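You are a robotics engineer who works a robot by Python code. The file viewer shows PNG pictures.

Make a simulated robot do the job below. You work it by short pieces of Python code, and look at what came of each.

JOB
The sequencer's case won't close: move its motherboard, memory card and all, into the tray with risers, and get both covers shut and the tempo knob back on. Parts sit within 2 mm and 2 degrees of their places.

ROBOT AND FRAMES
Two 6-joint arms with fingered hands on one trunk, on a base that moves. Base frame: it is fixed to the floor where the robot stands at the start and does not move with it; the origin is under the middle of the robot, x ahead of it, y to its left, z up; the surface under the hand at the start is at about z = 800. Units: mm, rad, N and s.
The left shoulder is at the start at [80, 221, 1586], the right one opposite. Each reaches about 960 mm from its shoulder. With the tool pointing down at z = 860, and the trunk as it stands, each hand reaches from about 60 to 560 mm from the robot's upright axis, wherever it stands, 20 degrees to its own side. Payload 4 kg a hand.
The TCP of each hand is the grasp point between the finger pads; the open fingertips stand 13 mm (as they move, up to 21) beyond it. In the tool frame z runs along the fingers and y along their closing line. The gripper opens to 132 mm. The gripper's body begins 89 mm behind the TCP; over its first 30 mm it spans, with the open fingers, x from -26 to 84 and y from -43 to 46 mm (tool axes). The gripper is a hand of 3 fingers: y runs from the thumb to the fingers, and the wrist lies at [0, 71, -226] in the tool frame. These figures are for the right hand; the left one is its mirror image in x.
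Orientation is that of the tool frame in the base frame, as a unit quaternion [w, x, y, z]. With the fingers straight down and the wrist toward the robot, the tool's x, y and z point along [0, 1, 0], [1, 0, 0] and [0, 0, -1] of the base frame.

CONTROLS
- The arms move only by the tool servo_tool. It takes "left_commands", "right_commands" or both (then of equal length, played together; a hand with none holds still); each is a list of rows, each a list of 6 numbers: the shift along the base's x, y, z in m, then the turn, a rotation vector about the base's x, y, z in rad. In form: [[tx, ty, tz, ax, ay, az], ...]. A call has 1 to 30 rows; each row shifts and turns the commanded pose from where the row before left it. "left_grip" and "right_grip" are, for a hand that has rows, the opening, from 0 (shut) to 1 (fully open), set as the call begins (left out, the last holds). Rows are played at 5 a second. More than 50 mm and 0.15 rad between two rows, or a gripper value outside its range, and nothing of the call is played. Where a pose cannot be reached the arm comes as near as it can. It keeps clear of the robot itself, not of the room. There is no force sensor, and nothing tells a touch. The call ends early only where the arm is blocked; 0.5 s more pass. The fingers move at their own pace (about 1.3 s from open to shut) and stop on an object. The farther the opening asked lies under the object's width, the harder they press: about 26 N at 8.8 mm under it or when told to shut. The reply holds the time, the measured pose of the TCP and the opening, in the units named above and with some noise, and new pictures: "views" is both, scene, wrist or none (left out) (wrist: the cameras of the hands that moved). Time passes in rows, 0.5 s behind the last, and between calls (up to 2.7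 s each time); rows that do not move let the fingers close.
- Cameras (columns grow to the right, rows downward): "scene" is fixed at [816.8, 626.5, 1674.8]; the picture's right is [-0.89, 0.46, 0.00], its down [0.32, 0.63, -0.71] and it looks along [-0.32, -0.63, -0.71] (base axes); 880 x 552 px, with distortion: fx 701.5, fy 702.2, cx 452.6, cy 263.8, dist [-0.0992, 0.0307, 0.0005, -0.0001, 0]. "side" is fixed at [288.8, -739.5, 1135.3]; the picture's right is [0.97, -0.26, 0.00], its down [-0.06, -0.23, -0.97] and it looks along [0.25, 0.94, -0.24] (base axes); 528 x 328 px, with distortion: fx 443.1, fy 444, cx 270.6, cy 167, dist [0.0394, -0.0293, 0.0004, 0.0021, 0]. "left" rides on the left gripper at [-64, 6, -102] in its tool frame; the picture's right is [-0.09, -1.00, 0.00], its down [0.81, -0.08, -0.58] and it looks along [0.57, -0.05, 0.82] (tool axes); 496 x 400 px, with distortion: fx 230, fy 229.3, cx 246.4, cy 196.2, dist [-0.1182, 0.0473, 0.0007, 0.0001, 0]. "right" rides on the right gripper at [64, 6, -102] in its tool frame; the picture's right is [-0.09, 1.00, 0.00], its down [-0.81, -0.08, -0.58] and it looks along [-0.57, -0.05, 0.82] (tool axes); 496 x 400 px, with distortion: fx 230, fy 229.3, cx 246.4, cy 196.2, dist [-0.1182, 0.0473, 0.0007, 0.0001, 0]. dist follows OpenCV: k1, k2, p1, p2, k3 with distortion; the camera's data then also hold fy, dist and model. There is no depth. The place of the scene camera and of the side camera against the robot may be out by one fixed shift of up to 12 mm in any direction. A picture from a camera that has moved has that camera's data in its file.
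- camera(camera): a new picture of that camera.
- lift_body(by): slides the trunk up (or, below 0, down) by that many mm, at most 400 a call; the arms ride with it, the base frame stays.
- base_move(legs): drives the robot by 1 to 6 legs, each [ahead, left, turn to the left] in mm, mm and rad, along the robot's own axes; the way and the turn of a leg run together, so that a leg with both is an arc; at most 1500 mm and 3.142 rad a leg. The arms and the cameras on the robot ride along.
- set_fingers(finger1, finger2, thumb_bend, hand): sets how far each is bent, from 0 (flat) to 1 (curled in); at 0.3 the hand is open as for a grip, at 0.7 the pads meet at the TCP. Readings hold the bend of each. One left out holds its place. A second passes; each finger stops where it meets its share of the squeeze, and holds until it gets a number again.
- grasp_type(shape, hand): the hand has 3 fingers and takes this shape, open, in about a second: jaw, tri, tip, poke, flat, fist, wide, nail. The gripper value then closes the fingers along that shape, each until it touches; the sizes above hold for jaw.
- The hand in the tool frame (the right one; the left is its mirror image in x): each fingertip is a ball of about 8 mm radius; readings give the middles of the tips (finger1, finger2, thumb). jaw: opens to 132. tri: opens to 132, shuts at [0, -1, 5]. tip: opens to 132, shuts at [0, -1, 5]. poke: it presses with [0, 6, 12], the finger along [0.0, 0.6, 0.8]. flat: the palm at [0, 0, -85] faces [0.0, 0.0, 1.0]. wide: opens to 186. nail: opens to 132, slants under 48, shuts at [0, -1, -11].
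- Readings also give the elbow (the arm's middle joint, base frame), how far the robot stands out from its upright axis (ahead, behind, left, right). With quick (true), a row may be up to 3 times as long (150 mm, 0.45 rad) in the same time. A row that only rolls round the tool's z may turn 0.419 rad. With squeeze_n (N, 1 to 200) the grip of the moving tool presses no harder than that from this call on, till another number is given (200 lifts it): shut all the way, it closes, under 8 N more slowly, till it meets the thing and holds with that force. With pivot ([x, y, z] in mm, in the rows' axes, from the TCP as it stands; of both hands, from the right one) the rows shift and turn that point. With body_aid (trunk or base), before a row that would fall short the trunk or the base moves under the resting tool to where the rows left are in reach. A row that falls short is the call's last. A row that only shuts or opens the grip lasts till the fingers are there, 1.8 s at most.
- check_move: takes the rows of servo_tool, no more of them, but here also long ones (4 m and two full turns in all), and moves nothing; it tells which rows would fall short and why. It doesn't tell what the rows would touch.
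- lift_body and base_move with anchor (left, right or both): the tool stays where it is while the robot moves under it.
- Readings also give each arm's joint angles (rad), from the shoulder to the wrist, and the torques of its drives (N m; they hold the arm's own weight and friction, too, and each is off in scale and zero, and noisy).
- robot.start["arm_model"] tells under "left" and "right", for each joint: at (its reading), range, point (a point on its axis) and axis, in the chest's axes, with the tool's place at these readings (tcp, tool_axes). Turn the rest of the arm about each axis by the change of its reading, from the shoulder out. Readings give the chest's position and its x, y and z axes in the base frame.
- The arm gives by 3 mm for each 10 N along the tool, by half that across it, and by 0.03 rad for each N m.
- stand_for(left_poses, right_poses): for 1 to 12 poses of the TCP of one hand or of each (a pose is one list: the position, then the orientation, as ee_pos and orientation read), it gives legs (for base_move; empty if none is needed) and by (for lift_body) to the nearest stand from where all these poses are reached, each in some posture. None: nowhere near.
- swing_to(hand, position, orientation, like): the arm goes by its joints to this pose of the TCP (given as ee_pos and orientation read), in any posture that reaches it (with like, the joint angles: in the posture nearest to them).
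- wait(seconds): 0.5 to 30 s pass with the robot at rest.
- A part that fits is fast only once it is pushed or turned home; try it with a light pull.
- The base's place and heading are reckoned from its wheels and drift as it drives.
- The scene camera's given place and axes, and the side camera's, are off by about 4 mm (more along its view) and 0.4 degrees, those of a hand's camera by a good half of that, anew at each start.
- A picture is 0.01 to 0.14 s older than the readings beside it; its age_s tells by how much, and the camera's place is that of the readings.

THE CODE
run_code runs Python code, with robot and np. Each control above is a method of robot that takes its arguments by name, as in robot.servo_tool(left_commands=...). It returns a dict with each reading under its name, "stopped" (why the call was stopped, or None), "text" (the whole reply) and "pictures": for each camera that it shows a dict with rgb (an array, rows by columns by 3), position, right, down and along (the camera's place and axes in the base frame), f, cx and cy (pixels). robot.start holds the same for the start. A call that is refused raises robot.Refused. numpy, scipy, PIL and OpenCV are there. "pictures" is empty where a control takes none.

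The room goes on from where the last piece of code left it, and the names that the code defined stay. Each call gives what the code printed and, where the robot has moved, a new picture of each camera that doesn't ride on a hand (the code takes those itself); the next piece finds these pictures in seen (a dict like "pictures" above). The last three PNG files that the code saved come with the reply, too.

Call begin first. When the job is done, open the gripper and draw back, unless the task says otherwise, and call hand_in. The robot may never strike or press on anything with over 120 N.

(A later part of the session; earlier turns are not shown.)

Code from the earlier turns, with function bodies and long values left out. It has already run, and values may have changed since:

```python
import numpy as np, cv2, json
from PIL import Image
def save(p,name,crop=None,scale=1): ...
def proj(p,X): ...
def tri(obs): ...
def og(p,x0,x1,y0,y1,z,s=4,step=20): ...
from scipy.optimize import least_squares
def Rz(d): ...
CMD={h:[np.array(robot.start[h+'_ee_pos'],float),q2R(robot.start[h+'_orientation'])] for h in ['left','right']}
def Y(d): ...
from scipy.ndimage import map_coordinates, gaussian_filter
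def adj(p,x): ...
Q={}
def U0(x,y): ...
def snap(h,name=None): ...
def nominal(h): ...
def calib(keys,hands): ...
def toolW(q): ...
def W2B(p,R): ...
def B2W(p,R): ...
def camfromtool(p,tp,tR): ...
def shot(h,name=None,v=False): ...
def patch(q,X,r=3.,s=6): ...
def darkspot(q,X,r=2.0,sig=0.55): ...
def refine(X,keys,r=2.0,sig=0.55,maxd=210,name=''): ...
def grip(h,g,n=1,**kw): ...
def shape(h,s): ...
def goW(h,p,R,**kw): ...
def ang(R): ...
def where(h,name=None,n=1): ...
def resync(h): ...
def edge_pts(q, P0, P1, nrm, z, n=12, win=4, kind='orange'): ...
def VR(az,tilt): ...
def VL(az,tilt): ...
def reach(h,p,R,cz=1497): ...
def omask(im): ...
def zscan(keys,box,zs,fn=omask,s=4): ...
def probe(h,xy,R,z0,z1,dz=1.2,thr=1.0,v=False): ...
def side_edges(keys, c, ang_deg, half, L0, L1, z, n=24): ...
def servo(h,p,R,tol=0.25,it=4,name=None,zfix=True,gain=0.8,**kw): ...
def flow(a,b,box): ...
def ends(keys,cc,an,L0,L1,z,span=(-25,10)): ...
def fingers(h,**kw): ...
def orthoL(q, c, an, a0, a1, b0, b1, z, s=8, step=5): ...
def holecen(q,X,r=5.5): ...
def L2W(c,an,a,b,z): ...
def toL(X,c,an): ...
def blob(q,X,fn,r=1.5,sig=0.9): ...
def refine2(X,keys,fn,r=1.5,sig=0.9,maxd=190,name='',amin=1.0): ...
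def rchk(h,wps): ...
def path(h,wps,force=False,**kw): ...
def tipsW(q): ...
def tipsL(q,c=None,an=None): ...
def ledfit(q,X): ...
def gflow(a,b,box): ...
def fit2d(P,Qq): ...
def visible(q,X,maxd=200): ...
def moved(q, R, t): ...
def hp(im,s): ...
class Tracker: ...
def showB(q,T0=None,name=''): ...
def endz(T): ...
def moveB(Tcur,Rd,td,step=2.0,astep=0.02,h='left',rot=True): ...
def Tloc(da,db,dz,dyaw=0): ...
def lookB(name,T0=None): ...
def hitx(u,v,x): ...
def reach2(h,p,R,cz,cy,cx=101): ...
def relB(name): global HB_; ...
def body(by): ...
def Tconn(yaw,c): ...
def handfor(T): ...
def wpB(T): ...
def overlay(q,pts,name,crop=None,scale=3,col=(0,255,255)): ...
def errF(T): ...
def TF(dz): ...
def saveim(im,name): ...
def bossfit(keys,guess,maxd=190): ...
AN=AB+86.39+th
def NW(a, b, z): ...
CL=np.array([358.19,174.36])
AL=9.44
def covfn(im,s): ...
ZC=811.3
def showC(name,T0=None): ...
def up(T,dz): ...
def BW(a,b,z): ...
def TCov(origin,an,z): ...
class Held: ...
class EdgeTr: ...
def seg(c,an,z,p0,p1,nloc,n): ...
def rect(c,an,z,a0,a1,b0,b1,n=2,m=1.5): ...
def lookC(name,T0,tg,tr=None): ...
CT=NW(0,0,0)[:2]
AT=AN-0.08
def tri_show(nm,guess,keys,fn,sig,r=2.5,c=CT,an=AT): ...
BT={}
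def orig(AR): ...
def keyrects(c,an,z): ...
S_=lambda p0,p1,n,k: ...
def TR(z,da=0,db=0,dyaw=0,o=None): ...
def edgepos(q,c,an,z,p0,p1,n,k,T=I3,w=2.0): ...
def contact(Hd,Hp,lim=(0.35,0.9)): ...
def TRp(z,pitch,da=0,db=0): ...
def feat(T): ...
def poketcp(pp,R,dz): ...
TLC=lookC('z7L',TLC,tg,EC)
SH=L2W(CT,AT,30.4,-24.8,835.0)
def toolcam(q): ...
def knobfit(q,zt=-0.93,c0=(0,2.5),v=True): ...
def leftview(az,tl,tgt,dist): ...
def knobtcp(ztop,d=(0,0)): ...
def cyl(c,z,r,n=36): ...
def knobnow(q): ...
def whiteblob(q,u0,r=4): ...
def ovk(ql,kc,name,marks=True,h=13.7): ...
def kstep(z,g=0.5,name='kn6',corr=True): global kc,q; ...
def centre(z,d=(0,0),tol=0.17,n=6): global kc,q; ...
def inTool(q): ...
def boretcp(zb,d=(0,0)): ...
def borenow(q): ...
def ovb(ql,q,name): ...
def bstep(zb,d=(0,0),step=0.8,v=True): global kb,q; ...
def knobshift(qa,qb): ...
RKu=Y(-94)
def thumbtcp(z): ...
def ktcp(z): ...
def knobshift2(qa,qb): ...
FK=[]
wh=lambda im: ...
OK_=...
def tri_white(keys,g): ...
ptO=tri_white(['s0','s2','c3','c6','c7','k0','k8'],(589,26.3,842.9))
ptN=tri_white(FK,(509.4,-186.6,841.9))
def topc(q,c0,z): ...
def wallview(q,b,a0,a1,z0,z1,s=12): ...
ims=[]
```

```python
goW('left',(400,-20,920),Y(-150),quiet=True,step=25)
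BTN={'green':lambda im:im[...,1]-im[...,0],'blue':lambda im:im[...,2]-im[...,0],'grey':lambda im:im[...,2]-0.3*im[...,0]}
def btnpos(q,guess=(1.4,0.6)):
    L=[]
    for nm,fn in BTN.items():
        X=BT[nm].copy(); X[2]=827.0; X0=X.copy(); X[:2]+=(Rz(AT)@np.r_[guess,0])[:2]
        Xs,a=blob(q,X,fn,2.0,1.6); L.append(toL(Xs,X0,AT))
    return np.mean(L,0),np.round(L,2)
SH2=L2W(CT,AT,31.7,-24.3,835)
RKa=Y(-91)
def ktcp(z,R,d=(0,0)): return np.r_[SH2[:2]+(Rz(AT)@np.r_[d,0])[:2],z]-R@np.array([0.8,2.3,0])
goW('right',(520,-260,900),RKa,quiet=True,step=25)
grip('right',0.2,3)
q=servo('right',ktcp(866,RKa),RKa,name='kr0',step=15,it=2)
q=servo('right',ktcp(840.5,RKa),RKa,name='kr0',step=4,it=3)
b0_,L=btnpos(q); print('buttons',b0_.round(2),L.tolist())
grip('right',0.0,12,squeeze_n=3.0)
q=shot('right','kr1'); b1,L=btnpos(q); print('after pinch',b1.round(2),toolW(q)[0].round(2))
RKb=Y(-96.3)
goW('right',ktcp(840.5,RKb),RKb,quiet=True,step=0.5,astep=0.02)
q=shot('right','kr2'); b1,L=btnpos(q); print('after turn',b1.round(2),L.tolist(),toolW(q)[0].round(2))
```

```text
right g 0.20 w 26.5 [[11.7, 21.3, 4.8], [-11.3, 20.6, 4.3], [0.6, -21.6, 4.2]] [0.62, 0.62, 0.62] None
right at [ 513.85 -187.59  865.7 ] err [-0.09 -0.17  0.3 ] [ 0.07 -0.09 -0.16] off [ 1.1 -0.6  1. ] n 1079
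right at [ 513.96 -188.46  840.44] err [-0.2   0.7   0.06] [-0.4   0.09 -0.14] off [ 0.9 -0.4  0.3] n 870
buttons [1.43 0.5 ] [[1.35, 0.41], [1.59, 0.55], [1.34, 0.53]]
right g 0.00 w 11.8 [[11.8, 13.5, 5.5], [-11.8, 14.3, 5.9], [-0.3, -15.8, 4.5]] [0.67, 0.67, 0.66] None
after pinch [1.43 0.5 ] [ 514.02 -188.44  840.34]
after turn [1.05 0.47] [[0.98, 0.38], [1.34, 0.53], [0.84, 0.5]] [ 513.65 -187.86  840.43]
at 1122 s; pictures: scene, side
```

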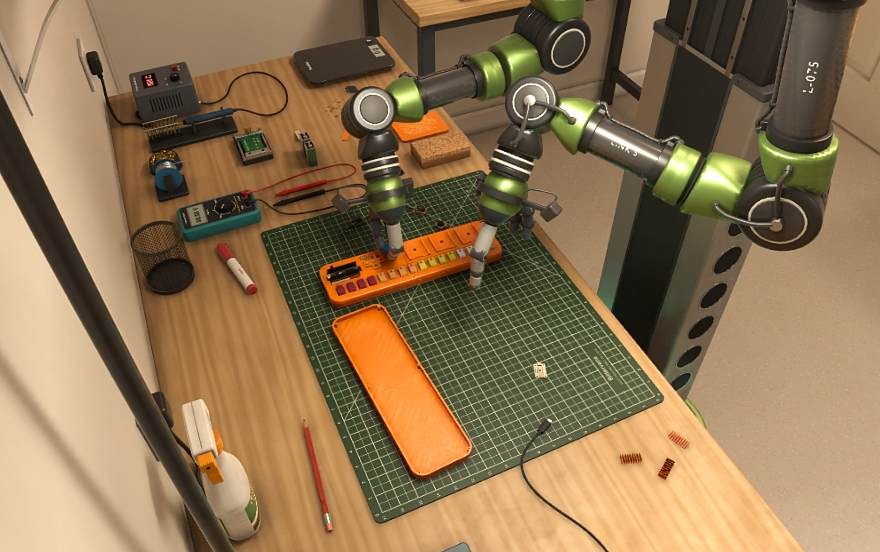

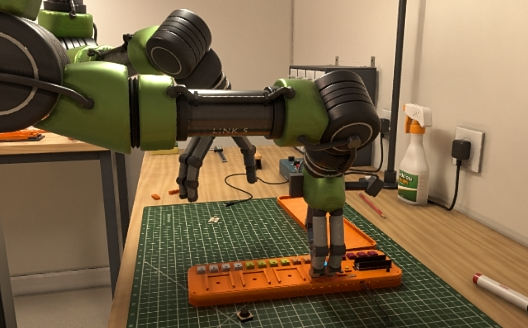

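```python
grip('right',0.0,4,squeeze_n=6.0)
d=np.array([0.,0.])
for i in range(8):
    q=shot('right','kr3'); b1,L=btnpos(q,b1); print(i,'cmd',d.round(2),'board',b1.round(2),'tcp',toolW(q)[0].round(2))
    if b1[0]<0.15 and abs(b1[1])<0.35: break
    st=-0.55*(b1-np.array([-0.1,0.05])); st=np.clip(st,-0.5,0.5)
    if b1[0]<0.15: st[0]=0
    d=d+st
    goW('right',ktcp(840.2,RKb,d),RKb,quiet=True,step=0.25)
```

```text
right g 0.00 w 10.8 [[11.8, 13.5, 5.5], [-11.2, 13.3, 5.1], [-0.1, -13.7, 4.8]] [0.67, 0.67, 0.67] None
0 cmd [0. 0.] board [0.94 0.65] tcp [ 513.52 -187.68  840.31]
1 cmd [-0.5  -0.33] board [ 0.89 -0.12] tcp [ 513.61 -188.98  839.89]
2 cmd [-1.   -0.24] board [0.6  0.04] tcp [ 513.04 -188.43  839.72]
3 cmd [-1.39 -0.23] board [ 0.15 -0.34] tcp [ 512.49 -188.84  839.91]
at 1127 s; pictures: scene, side
```

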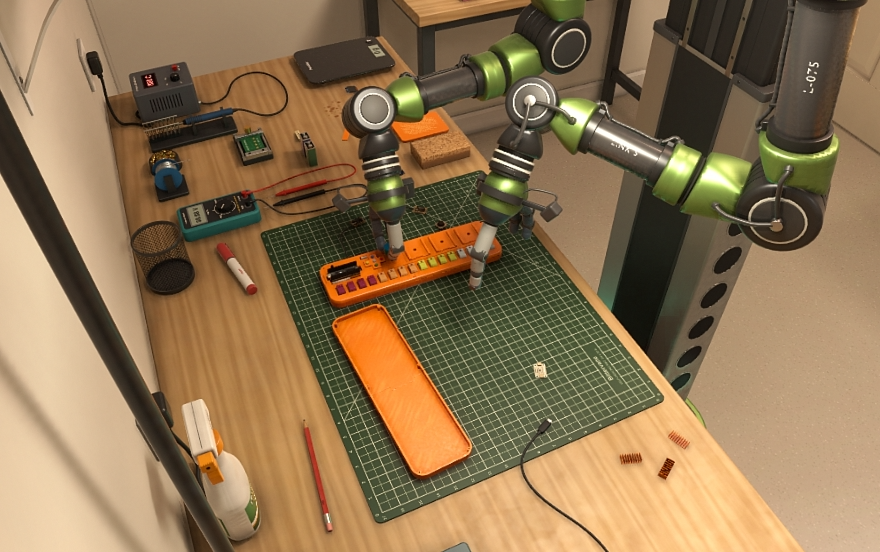

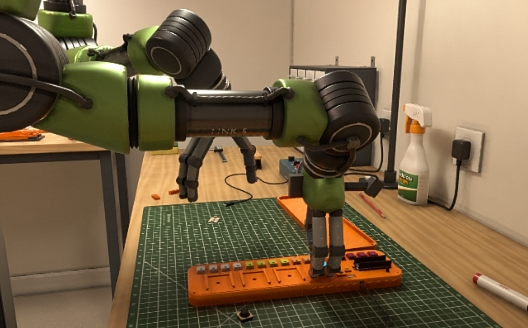

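```python
grip('right',0.2,4,squeeze_n=15)
q=shot('right','kr4'); print('released',btnpos(q,b1)[0].round(2))
path('right',[(CMD['right'][0]+np.array([0,0,28]),CMD['right'][1])],step=6,quiet=True)
grip('right',0.5,3)
def thumbtcp(z): return np.r_[SH[:2]+np.array([0.6,-1.2]),z]-RKu@np.array([0,-44.,13.2])
goW('right',thumbtcp(856),RKu,quiet=True,step=12)
q=servo('right',thumbtcp(845),RKu,name='kp0',step=4,it=3)
for z in (840,837):
    goW('right',thumbtcp(z),RKu,quiet=True,step=1.3)
    q=shot('right','kp1'); p,R=toolW(q); print(z,'tip',(p+R@np.array([0,-44.,13.2])).round(2))
goW('right',thumbtcp(846),RKu,quiet=True,step=2.5)
goW('right',thumbtcp(885),RKu,quiet=True,step=10)
grip('right',1.0,1)
goW('right',(540,-450,935),Y(-100),quiet=True,step=25)
FK=[]
for nm,p,yw in [('fin0',(380,-200,870),-183),('fin4',(440,-200,872),-175),('fin1',(510,-200,875),-183),('fin2',(590,-205,875),-178),('fin3',(560,-185,875),-120),('fin5',(440,-175,872),-100)]:
    goW('left',p,Y(yw),quiet=True,step=30)
    q=shot('left',nm); FK.append(nm); print(nm,q['ok'],toolW(q)[0].round(1))
for nm,az,tl,tgt,dd in [('e0L',-88,32,(600,-128,816),150),('e1L',-88,32,(490,-118,816),150),('e2L',-88,32,(370,-112,816),150)]:
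    p,R=leftview(az,tl,tgt,dd); p=p+np.array([0,0,max(0,864-p[2])])
    if nm=='e0L': goW('left',(520,-100,900),Y(-120),quiet=True,step=25)
    goW('left',p,R,quiet=True,step=20,astep=0.1)
    q=shot('left',nm)
ims=[]
for k in ['e0L','e1L','e2L']:
    im,A,Z=wallview(Q[k],44.3,-20,20,799,826)
    g=im[...,0].astype('f4'); m=(Z>804)&(Z<814); pr=g[m].mean(0); d_=gaussian_filter(pr,3)-gaussian_filter(pr,12); w=(np.abs(A+2)<4); j=np.where(w)[0][d_[w].argmin()]
    pz=gaussian_filter(g.mean(1),3); gz=np.gradient(pz); wz=(Z<807)&(Z>799.5); jz=np.where(wz)[0][gz[wz].argmin()]
    print(k,'tray seam a %.2f'%A[j],'bottom z %.2f'%Z[jz])
saveim(np.vstack([wallview(Q[k],44.3,a0,a1,799,842,8)[0] for k,a0,a1 in [('e0L',0,160),('e1L',-80,80),('e2L',-160,0)]]),'o.png')
for nm,fn in BTN.items(): tri_show(nm,BT[nm],FK,fn,1.5,2.0)
for i in (0,2,4,6,8,10,13,15): tri_show('led%d (%.2f)'%(i,-137.52+18.03*i),NW(-137.52+18.03*i,18,828),FK,lambda im:im[...,0]-im[...,1]-im[...,2],0.9,1.5)
for a_ in (-51.4,0,51.3): tri_show('Lhole (%.2f,-18.9)'%(a_-64.95),TLC[0]@L2W(CL,AL,a_,0,ZC)+TLC[1],FK,lambda im:-im[...,0],1.9,2.0)
tri_show('Rscrew (11.25,40.78)',L2W(CT,AT,11.7,40.8,823),FK+['e1L'],lambda im:-im[...,0],0.9,1.5)
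tri_show('Rscrew2 (144.6,-37.4)',L2W(CT,AT,145,-37.4,823),FK,lambda im:-im[...,0],0.9,2)
ptN=tri_white(['fin4','fin1','fin2','fin3'],(508.2,-186.6,841.9))
for k in ['fin1','fin2','fin3']: c,r_,an_=topc(Q[k],SH[:2],ptN[2]); print(k,np.round(toL(c,CT,AT),2),r_,'pointer vs case axis',round(an_-AN,1))
save(Q['fin1'],'a.png',scale=2)
```

```text
right g 0.20 w 25.0 [[11.8, 20.7, 4.6], [-11.8, 20.2, 5.2], [-0.1, -22.0, 5.1]] [0.62, 0.62, 0.62] None
released [ 0.04 -0.33]
right g 0.50 w 65.4 [[12.3, 41.3, 5.2], [-12.3, 41.3, 5.2], [-0.2, -41.9, 5.0]] [0.5, 0.5, 0.51] None
right at [ 510.65 -236.1   858.5 ] err [ 0.07  0.51 -0.3 ] [0.17 0.04 0.29] off [1.  0.2 0.2] n 928
840 tip [ 514.18 -191.38  841.86]
837 tip [ 514.23 -191.52  842.38]
right g 1.00 w 130.6 [[11.7, 74.2, 4.2], [-11.8, 73.9, 4.8], [0.4, -75.2, 3.2]] [0.3, 0.3, 0.31] None
fin0 True [ 380.6 -200.8  870.6]
fin4 True [ 441.  -200.3  872.3]
fin1 True [ 511.6 -201.4  876.3]
fin2 True [ 591.8 -207.1  875.5]
fin3 True [ 561.2 -186.6  875.9]
left hand would fall short: row 2 (row 2: joint 5 at its end (1 is at the shoulder); short by 17.0 mm and 0.052 rad; the last pose is in reach with the trunk moved by 50.0 mm; with body_aid the robot looks for a place from which the rows are in reach)
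left fingertips at the last pose, as now bent (base frame): [[419.0, -240.0, 869.0], [443.0, -244.0, 869.0], [453.0, -108.0, 869.0]]
[ 442. -176.  875.] err 12.5 margin 0.00 [-1.01  0.29  0.    1.24 -0.49 -2.01 -0.84]
Traceback (most recent call last):
  File "code176", line 17, in <module>
    goW('left',p,Y(yw),quiet=True,step=30)
    ~~~^^^^^^^^^^^^^^^^^^^^^^^^^^^^^^^^^^^
  File "code23", line 3, in goW
    pb,Rb=W2B(p,R); return go(h,pb+OFF[h][0],OFF[h][1]@Rb,**kw)
                           ~~^^^^^^^^^^^^^^^^^^^^^^^^^^^^^^^^^^
  File "code4", line 29, in go
    def go(h,p=None,R=None,**kw): return path(h,[(p,R)],**kw)
                                         ~~~~^^^^^^^^^^^^^^^^
  File "code71", line 14, in path
    if not ok: print(t); mychk(h,wps); raise RuntimeError('out of reach')
                                       ^^^^^^^^^^^^^^^^^^^^^^^^^^^^^^^^^^
RuntimeError: out of reach
at 1155 s; pictures: scene, side
```

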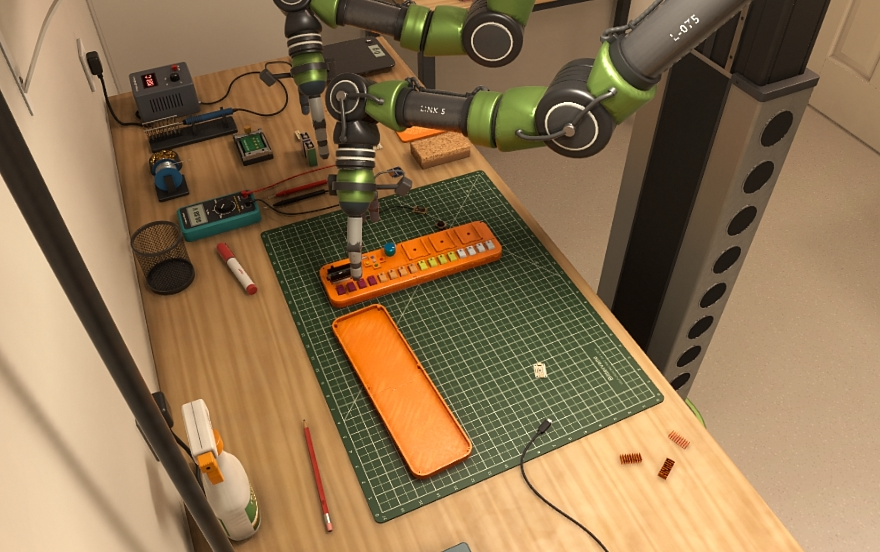

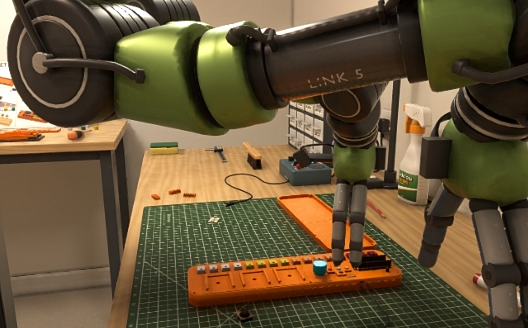

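```python
for nm,az,tl,tgt,dd in [('e0L',-88,32,(600,-128,816),150),('e1L',-88,32,(490,-118,816),150),('e2L',-88,32,(370,-112,816),150)]:
    p,R=leftview(az,tl,tgt,dd); p=p+np.array([0,0,max(0,864-p[2])])
    if nm=='e0L': goW('left',(540,-120,900),Y(-115),quiet=True,step=25)
    goW('left',p,R,quiet=True,step=20,astep=0.1)
    q=shot('left',nm)
for k in ['e0L','e1L','e2L']:
    im,A,Z=wallview(Q[k],44.3,-20,20,799,826)
    g=im[...,0].astype('f4'); m=(Z>804)&(Z<814); pr=g[m].mean(0); d_=gaussian_filter(pr,3)-gaussian_filter(pr,12); w=(np.abs(A+2)<4); j=np.where(w)[0][d_[w].argmin()]
    pz=gaussian_filter(g.mean(1),3); gz=np.gradient(pz); wz=(Z<807)&(Z>799.5); jz=np.where(wz)[0][gz[wz].argmin()]
    print(k,'tray seam a %.2f'%A[j],'bottom z %.2f'%Z[jz])
saveim(np.vstack([wallview(Q[k],44.3,a0,a1,799,842,8)[0] for k,a0,a1 in [('e0L',0,160),('e1L',-80,80),('e2L',-160,0)]]),'o.png')
for nm,fn in BTN.items(): tri_show(nm,BT[nm],FK,fn,1.5,2.0)
for i in (0,2,4,6,8,10,13,15): tri_show('led%d (%.2f)'%(i,-137.52+18.03*i),NW(-137.52+18.03*i,18,828),FK,lambda im:im[...,0]-im[...,1]-im[...,2],0.9,1.5)
for a_ in (-51.4,0,51.3): tri_show('Lhole (%.2f,-18.9)'%(a_-64.95),TLC[0]@L2W(CL,AL,a_,0,ZC)+TLC[1],FK,lambda im:-im[...,0],1.9,2.0)
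tri_show('Rscrew (11.25,40.78)',L2W(CT,AT,11.7,40.8,823),FK+['e1L'],lambda im:-im[...,0],0.9,1.5)
tri_show('Rscrew2 (144.6,-37.4)',L2W(CT,AT,145,-37.4,823),FK,lambda im:-im[...,0],0.9,2)
ptN=tri_white(['fin4','fin1','fin2','fin3'],(508.2,-186.6,841.9))
for k in ['fin1','fin2','fin3']: c,r_,an_=topc(Q[k],SH[:2],ptN[2]); print(k,np.round(toL(c,CT,AT),2),r_,'pointer vs case axis',round(an_-AN,1))
save(Q['fin1'],'a.png',scale=2)
```

```text
e0L tray seam a -2.12 bottom z 805.38
e1L tray seam a -1.88 bottom z 805.54
e2L tray seam a -1.29 bottom z 805.21
green (array([ 545.23, -174.03,  826.49]), array([61.25, -6.21])) 4 0.00
blue (array([ 543.84, -194.95,  826.56]), array([ 61.29, -27.18])) 4 0.00
grey (array([ 544.56, -184.33,  827.  ]), array([ 61.28, -16.53])) 4 0.14
led0 (-137.52) (array([ 348.89, -136.77,  828.36]), array([-137.16,   17.66])) 2 0.00
led2 (-101.46) (array([ 384.75, -139.  ,  828.  ]), array([-101.23,   17.86])) 3 0.22
led4 (-65.40) (array([ 420.84, -141.27,  828.25]), array([-65.08,  18.04])) 3 0.22
led6 (-29.34) (array([ 456.81, -143.6 ,  827.99]), array([-29.03,  18.16])) 3 0.22
led8 (6.72) (array([ 492.84, -145.77,  828.01]), array([ 7.07, 18.44])) 5 0.42
led10 (42.78) (array([ 528.87, -148.01,  827.74]), array([43.16, 18.65])) 3 0.20
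led13 (96.87) (array([ 582.85, -151.44,  827.09]), array([97.25, 18.88])) 3 0.22
led15 (132.93) (array([ 619.21, -153.7 ,  825.53]), array([133.69,  19.09])) 2 0.40
Lhole (-116.35,-18.9) (array([ 367.71, -175.3 ,  823.31]), array([-115.77,  -19.51])) 2 0.10
Lhole (-64.95,-18.9) (array([ 419.11, -178.57,  823.26]), array([-64.27, -19.29])) 3 0.10
Lhole (-13.65,-18.9) (array([ 470.05, -181.7 ,  823.2 ]), array([-13.23, -18.96])) 4 0.10
Rscrew (11.25,40.78) (array([ 498.73, -123.49,  822.77]), array([11.43, 41.06])) 4 0.50
Rscrew2 (144.6,-37.4) None few 1
[ 508.42 -185.95  841.79] [0.  0.  0.1 0.1]
fin1 [ 29.94 -24.  ] 9.92 pointer vs case axis 144.2
fin2 [ 30.51 -24.21] 9.82 pointer vs case axis 145.1
fin3 [ 29.88 -24.2 ] 9.88 pointer vs case axis 141.5
at 1164 s; pictures: scene, side, o.png, a.png
```

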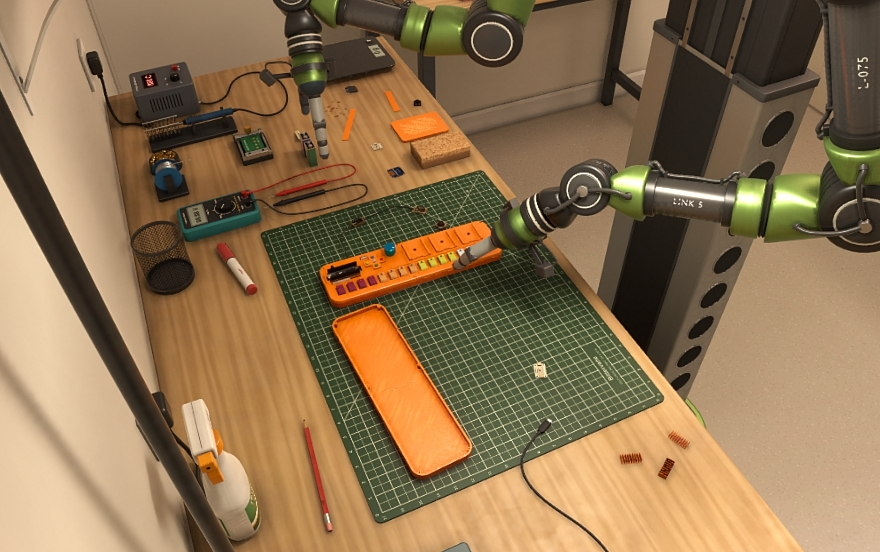

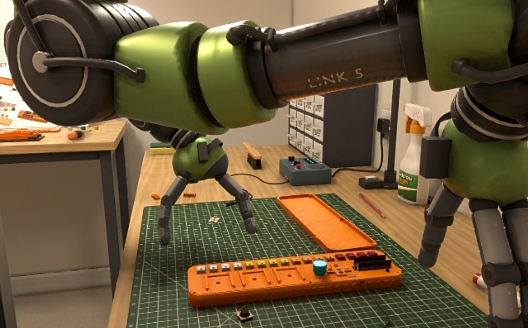

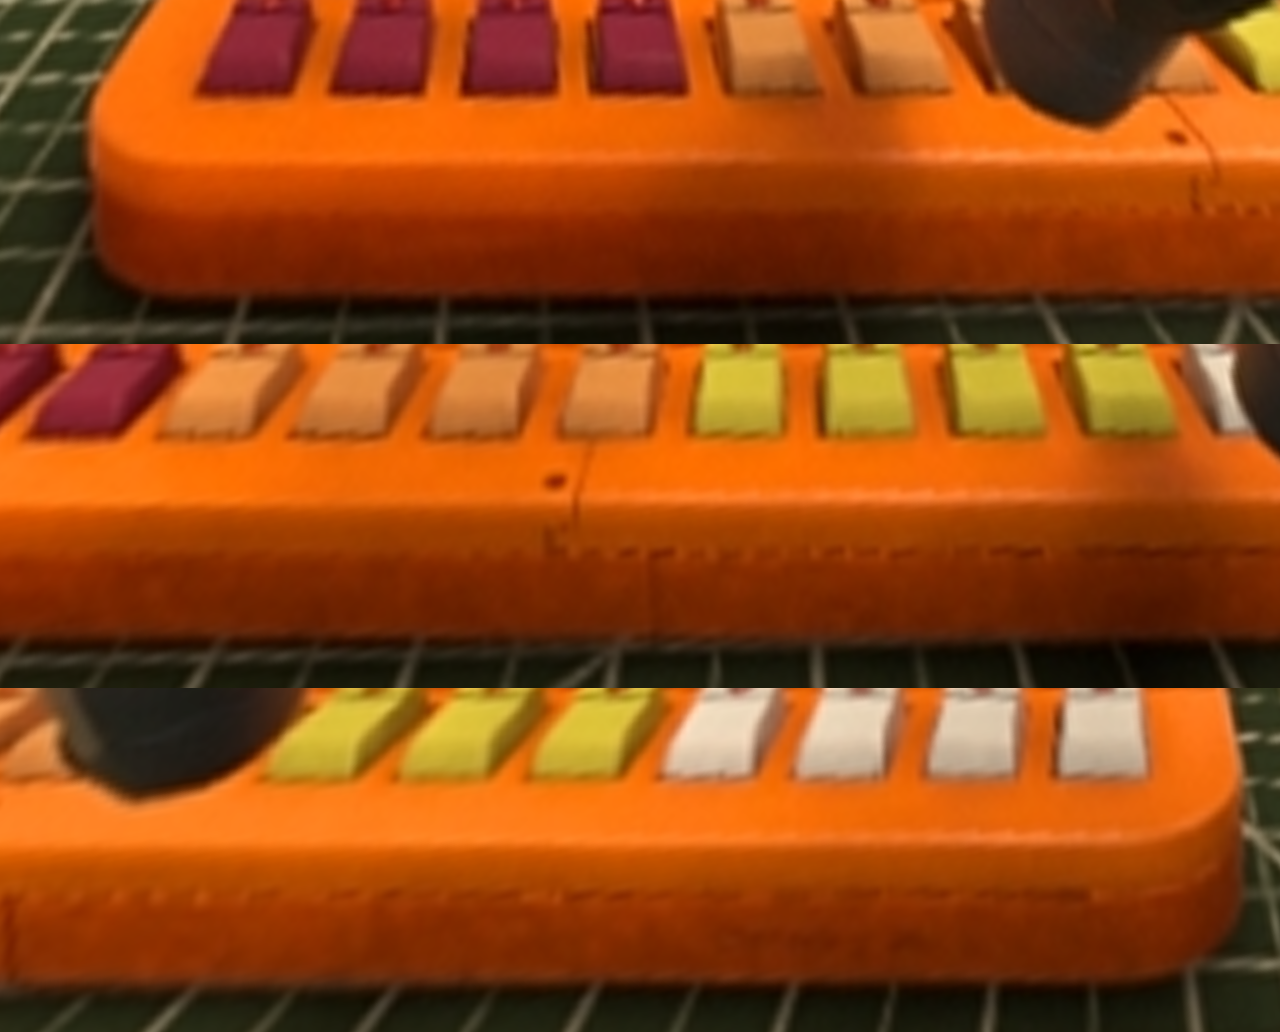

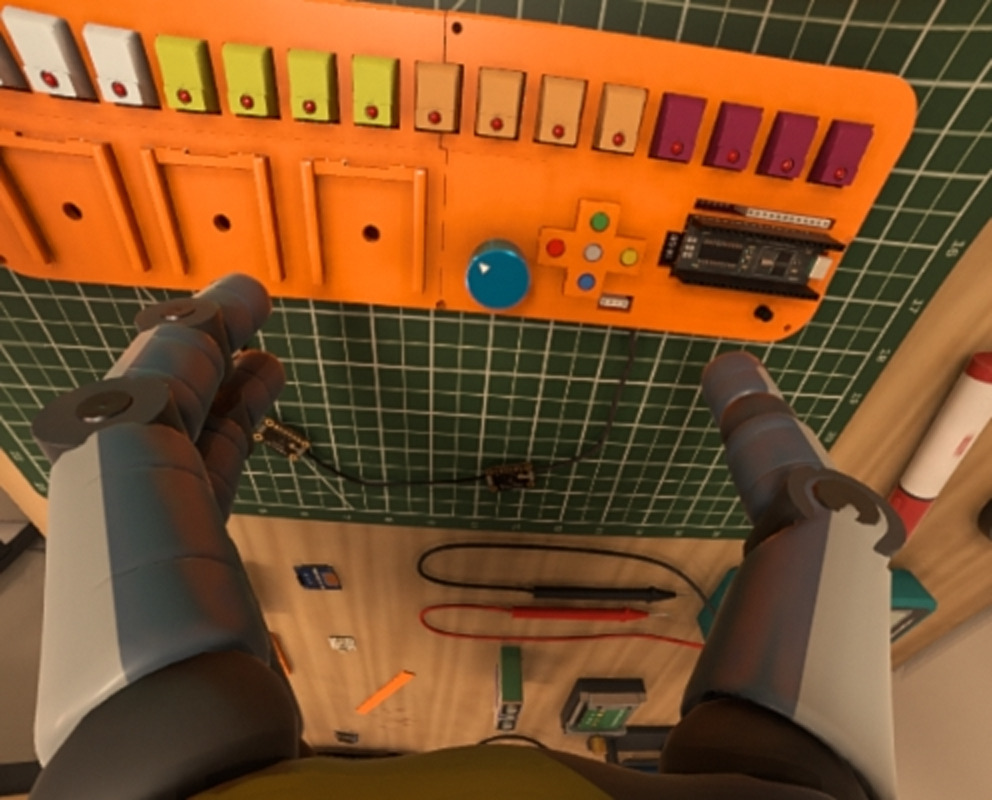

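```python
r=goW('left',(380,-40,930),VL(-88,32),quiet=True)
r=robot.wait(seconds=0.5)
print(r['text'][:1500])
```

```text
t: 1165.3
left_ee_pos: [381.1, -42.1, 931.4]
left_orientation: [0.193, 0.694, -0.663, 0.203]
left_grip_width: 117.8
left_shape: nail
left_bend: [0.34, 0.34, 0.34]
left_fingertips: [[-11.4, 67.7, 5.1], [12.0, 67.0, 4.6], [-0.1, -69.2, 4.5]]
left_joint angles: [-0.644, -0.611, 0.0, 2.171, -0.141, -0.7, -2.178]
left_joint torques: [-0.21, -1.05, 0.29, 8.32, 0.08, 0.85, 0.27]
left_elbow: [29.3, 282.2, 1165.7]
right_ee_pos: [542.9, -448.4, 935.4]
right_orientation: [0.002, 0.996, -0.085, 0.001]
right_grip_width: 131.3
right_shape: jaw
right_bend: [0.3, 0.3, 0.3]
right_fingertips: [[11.7, 74.2, 4.2], [-11.8, 73.9, 4.8], [0.4, -75.2, 3.2]]
right_joint angles: [0.614, 0.131, 0.0, 1.655, 0.696, -2.012, 1.36]
right_joint torques: [0.98, 10.45, -0.03, 7.01, 0.57, -0.09, -0.11]
right_elbow: [247.9, -321.8, 1127.2]
trunk travel left (down, up): [-745.0, 95.0]
robot x, y, heading: [99.1, -53.2, 0.004]
stands out: [532.0, 290.0, 407.0, 533.0]
chest position: [99.3, -50.5, 1492.6]
chest axes: [[1.0, 0.002, -0.0009], [-0.002, 1.0, 0.0004], [0.0009, -0.0004, 1.0]]
at 1165 s; pictures: scene, side
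```

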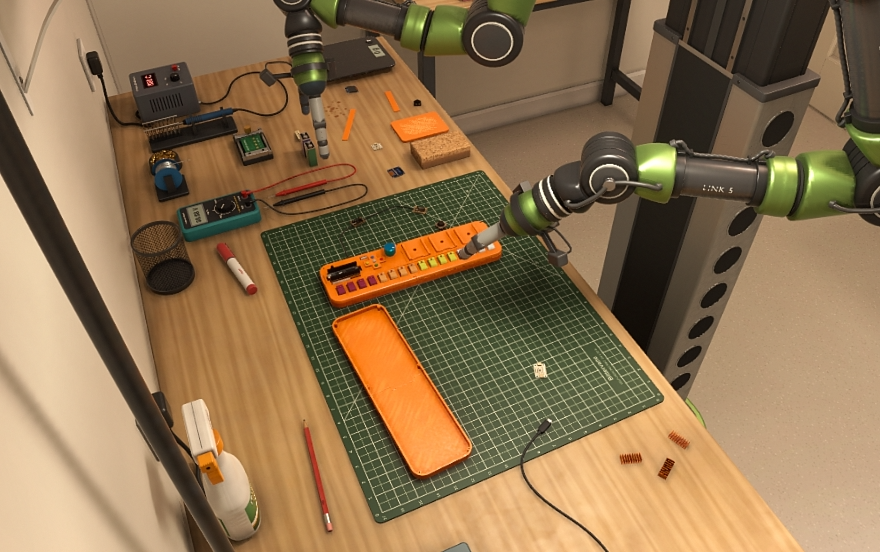

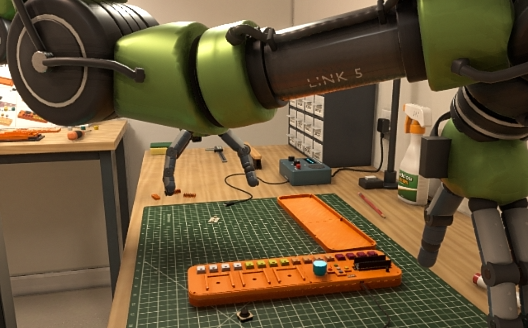

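```python
r=goW('left',(420,120,960),Y(-150),quiet=True)
r=robot.lift_body(by=60)
print(r['text'][:900])
from PIL import Image
p=robot.camera(camera='scene')['pictures']['scene']['rgb']
Image.fromarray(p[190:330,290:540]).resize((1250,700),Image.LANCZOS).save('final_scene.png')
p=robot.camera(camera='side')['pictures']['side']['rgb']
Image.fromarray(p[220:328,170:420]).resize((1250,540),Image.LANCZOS).save('final_side.png')
```

```text
t: 1168.4
left_ee_pos: [420.4, 117.5, 1023.1]
left_orientation: [0.002, 0.867, -0.498, 0.002]
left_grip_width: 117.8
left_shape: nail
left_bend: [0.34, 0.34, 0.34]
left_fingertips: [[-11.4, 67.7, 5.1], [12.0, 67.0, 4.6], [-0.1, -69.2, 4.5]]
left_joint angles: [-0.452, -0.483, 0.0, 2.295, -0.567, -1.401, -2.18]
left_joint torques: [1.16, -0.17, -0.3, 9.44, -0.28, 0.3, 0.03]
left_elbow: [47.8, 232.4, 1202.5]
right_ee_pos: [542.6, -448.5, 994.4]
right_orientation: [0.002, 0.996, -0.085, 0.001]
right_grip_width: 131.3
right_shape: jaw
right_bend: [0.3, 0.3, 0.3]
right_fingertips: [[11.7, 74.2, 4.2], [-11.8, 73.9, 4.8], [0.4, -75.2, 3.2]]
right_joint angles: [0.614, 0.129, 0.0, 1.653, 0.695, -2.009, 1.36]
right_joint torques: [1.3, 9.69, -0.12, 7.12, 0.63, -0.22, -0.04]
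right_elbow: [247.0, -320.4, 1188.0]
trunk travel left (down, up): [-805.0, 35.0]
robot x, y, heading: [99.1, -53.2, 0.004]
at 1168 s; pictures: scene, side, final_scene.png, final_side.png
```

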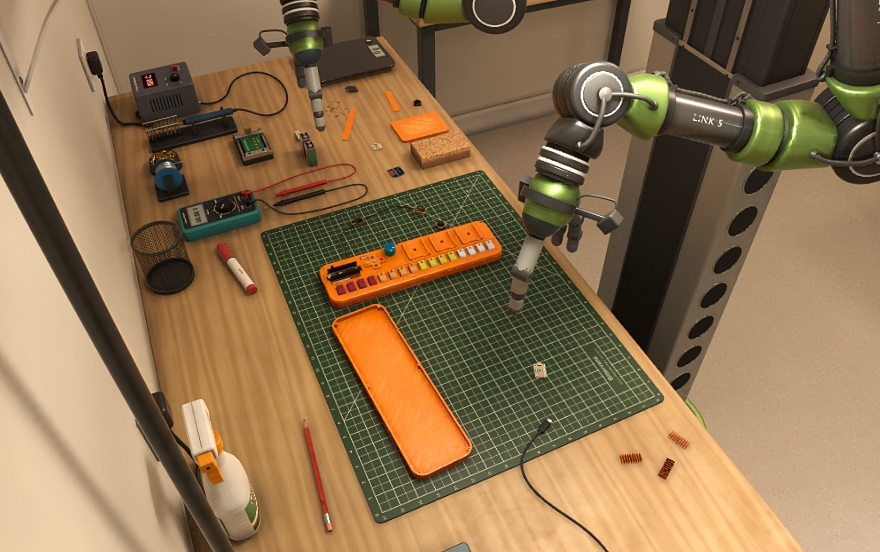

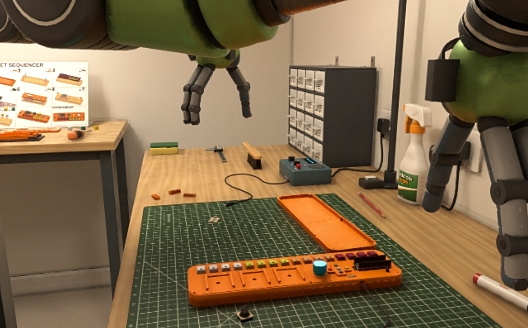

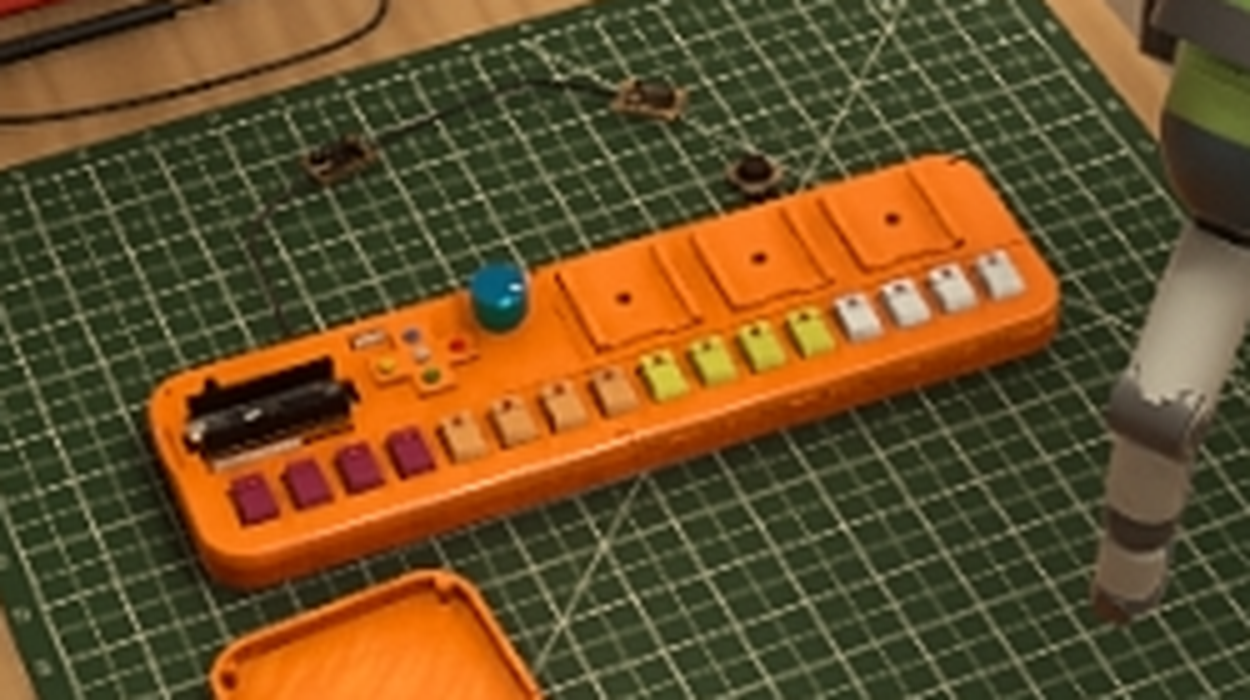

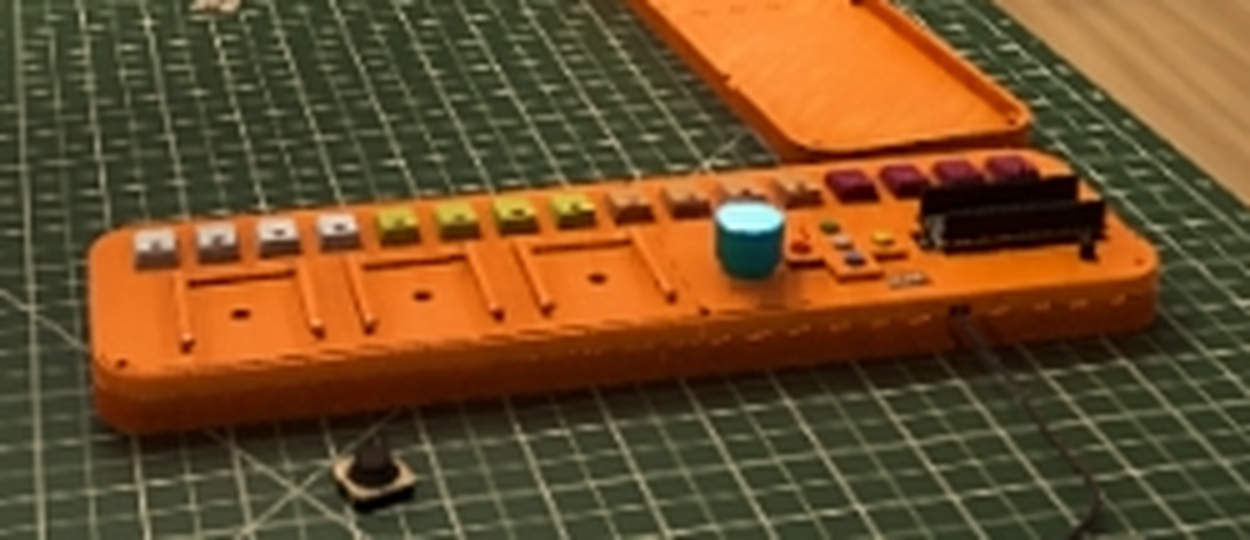

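Request:
hand_in()

```text
Handed in.
```

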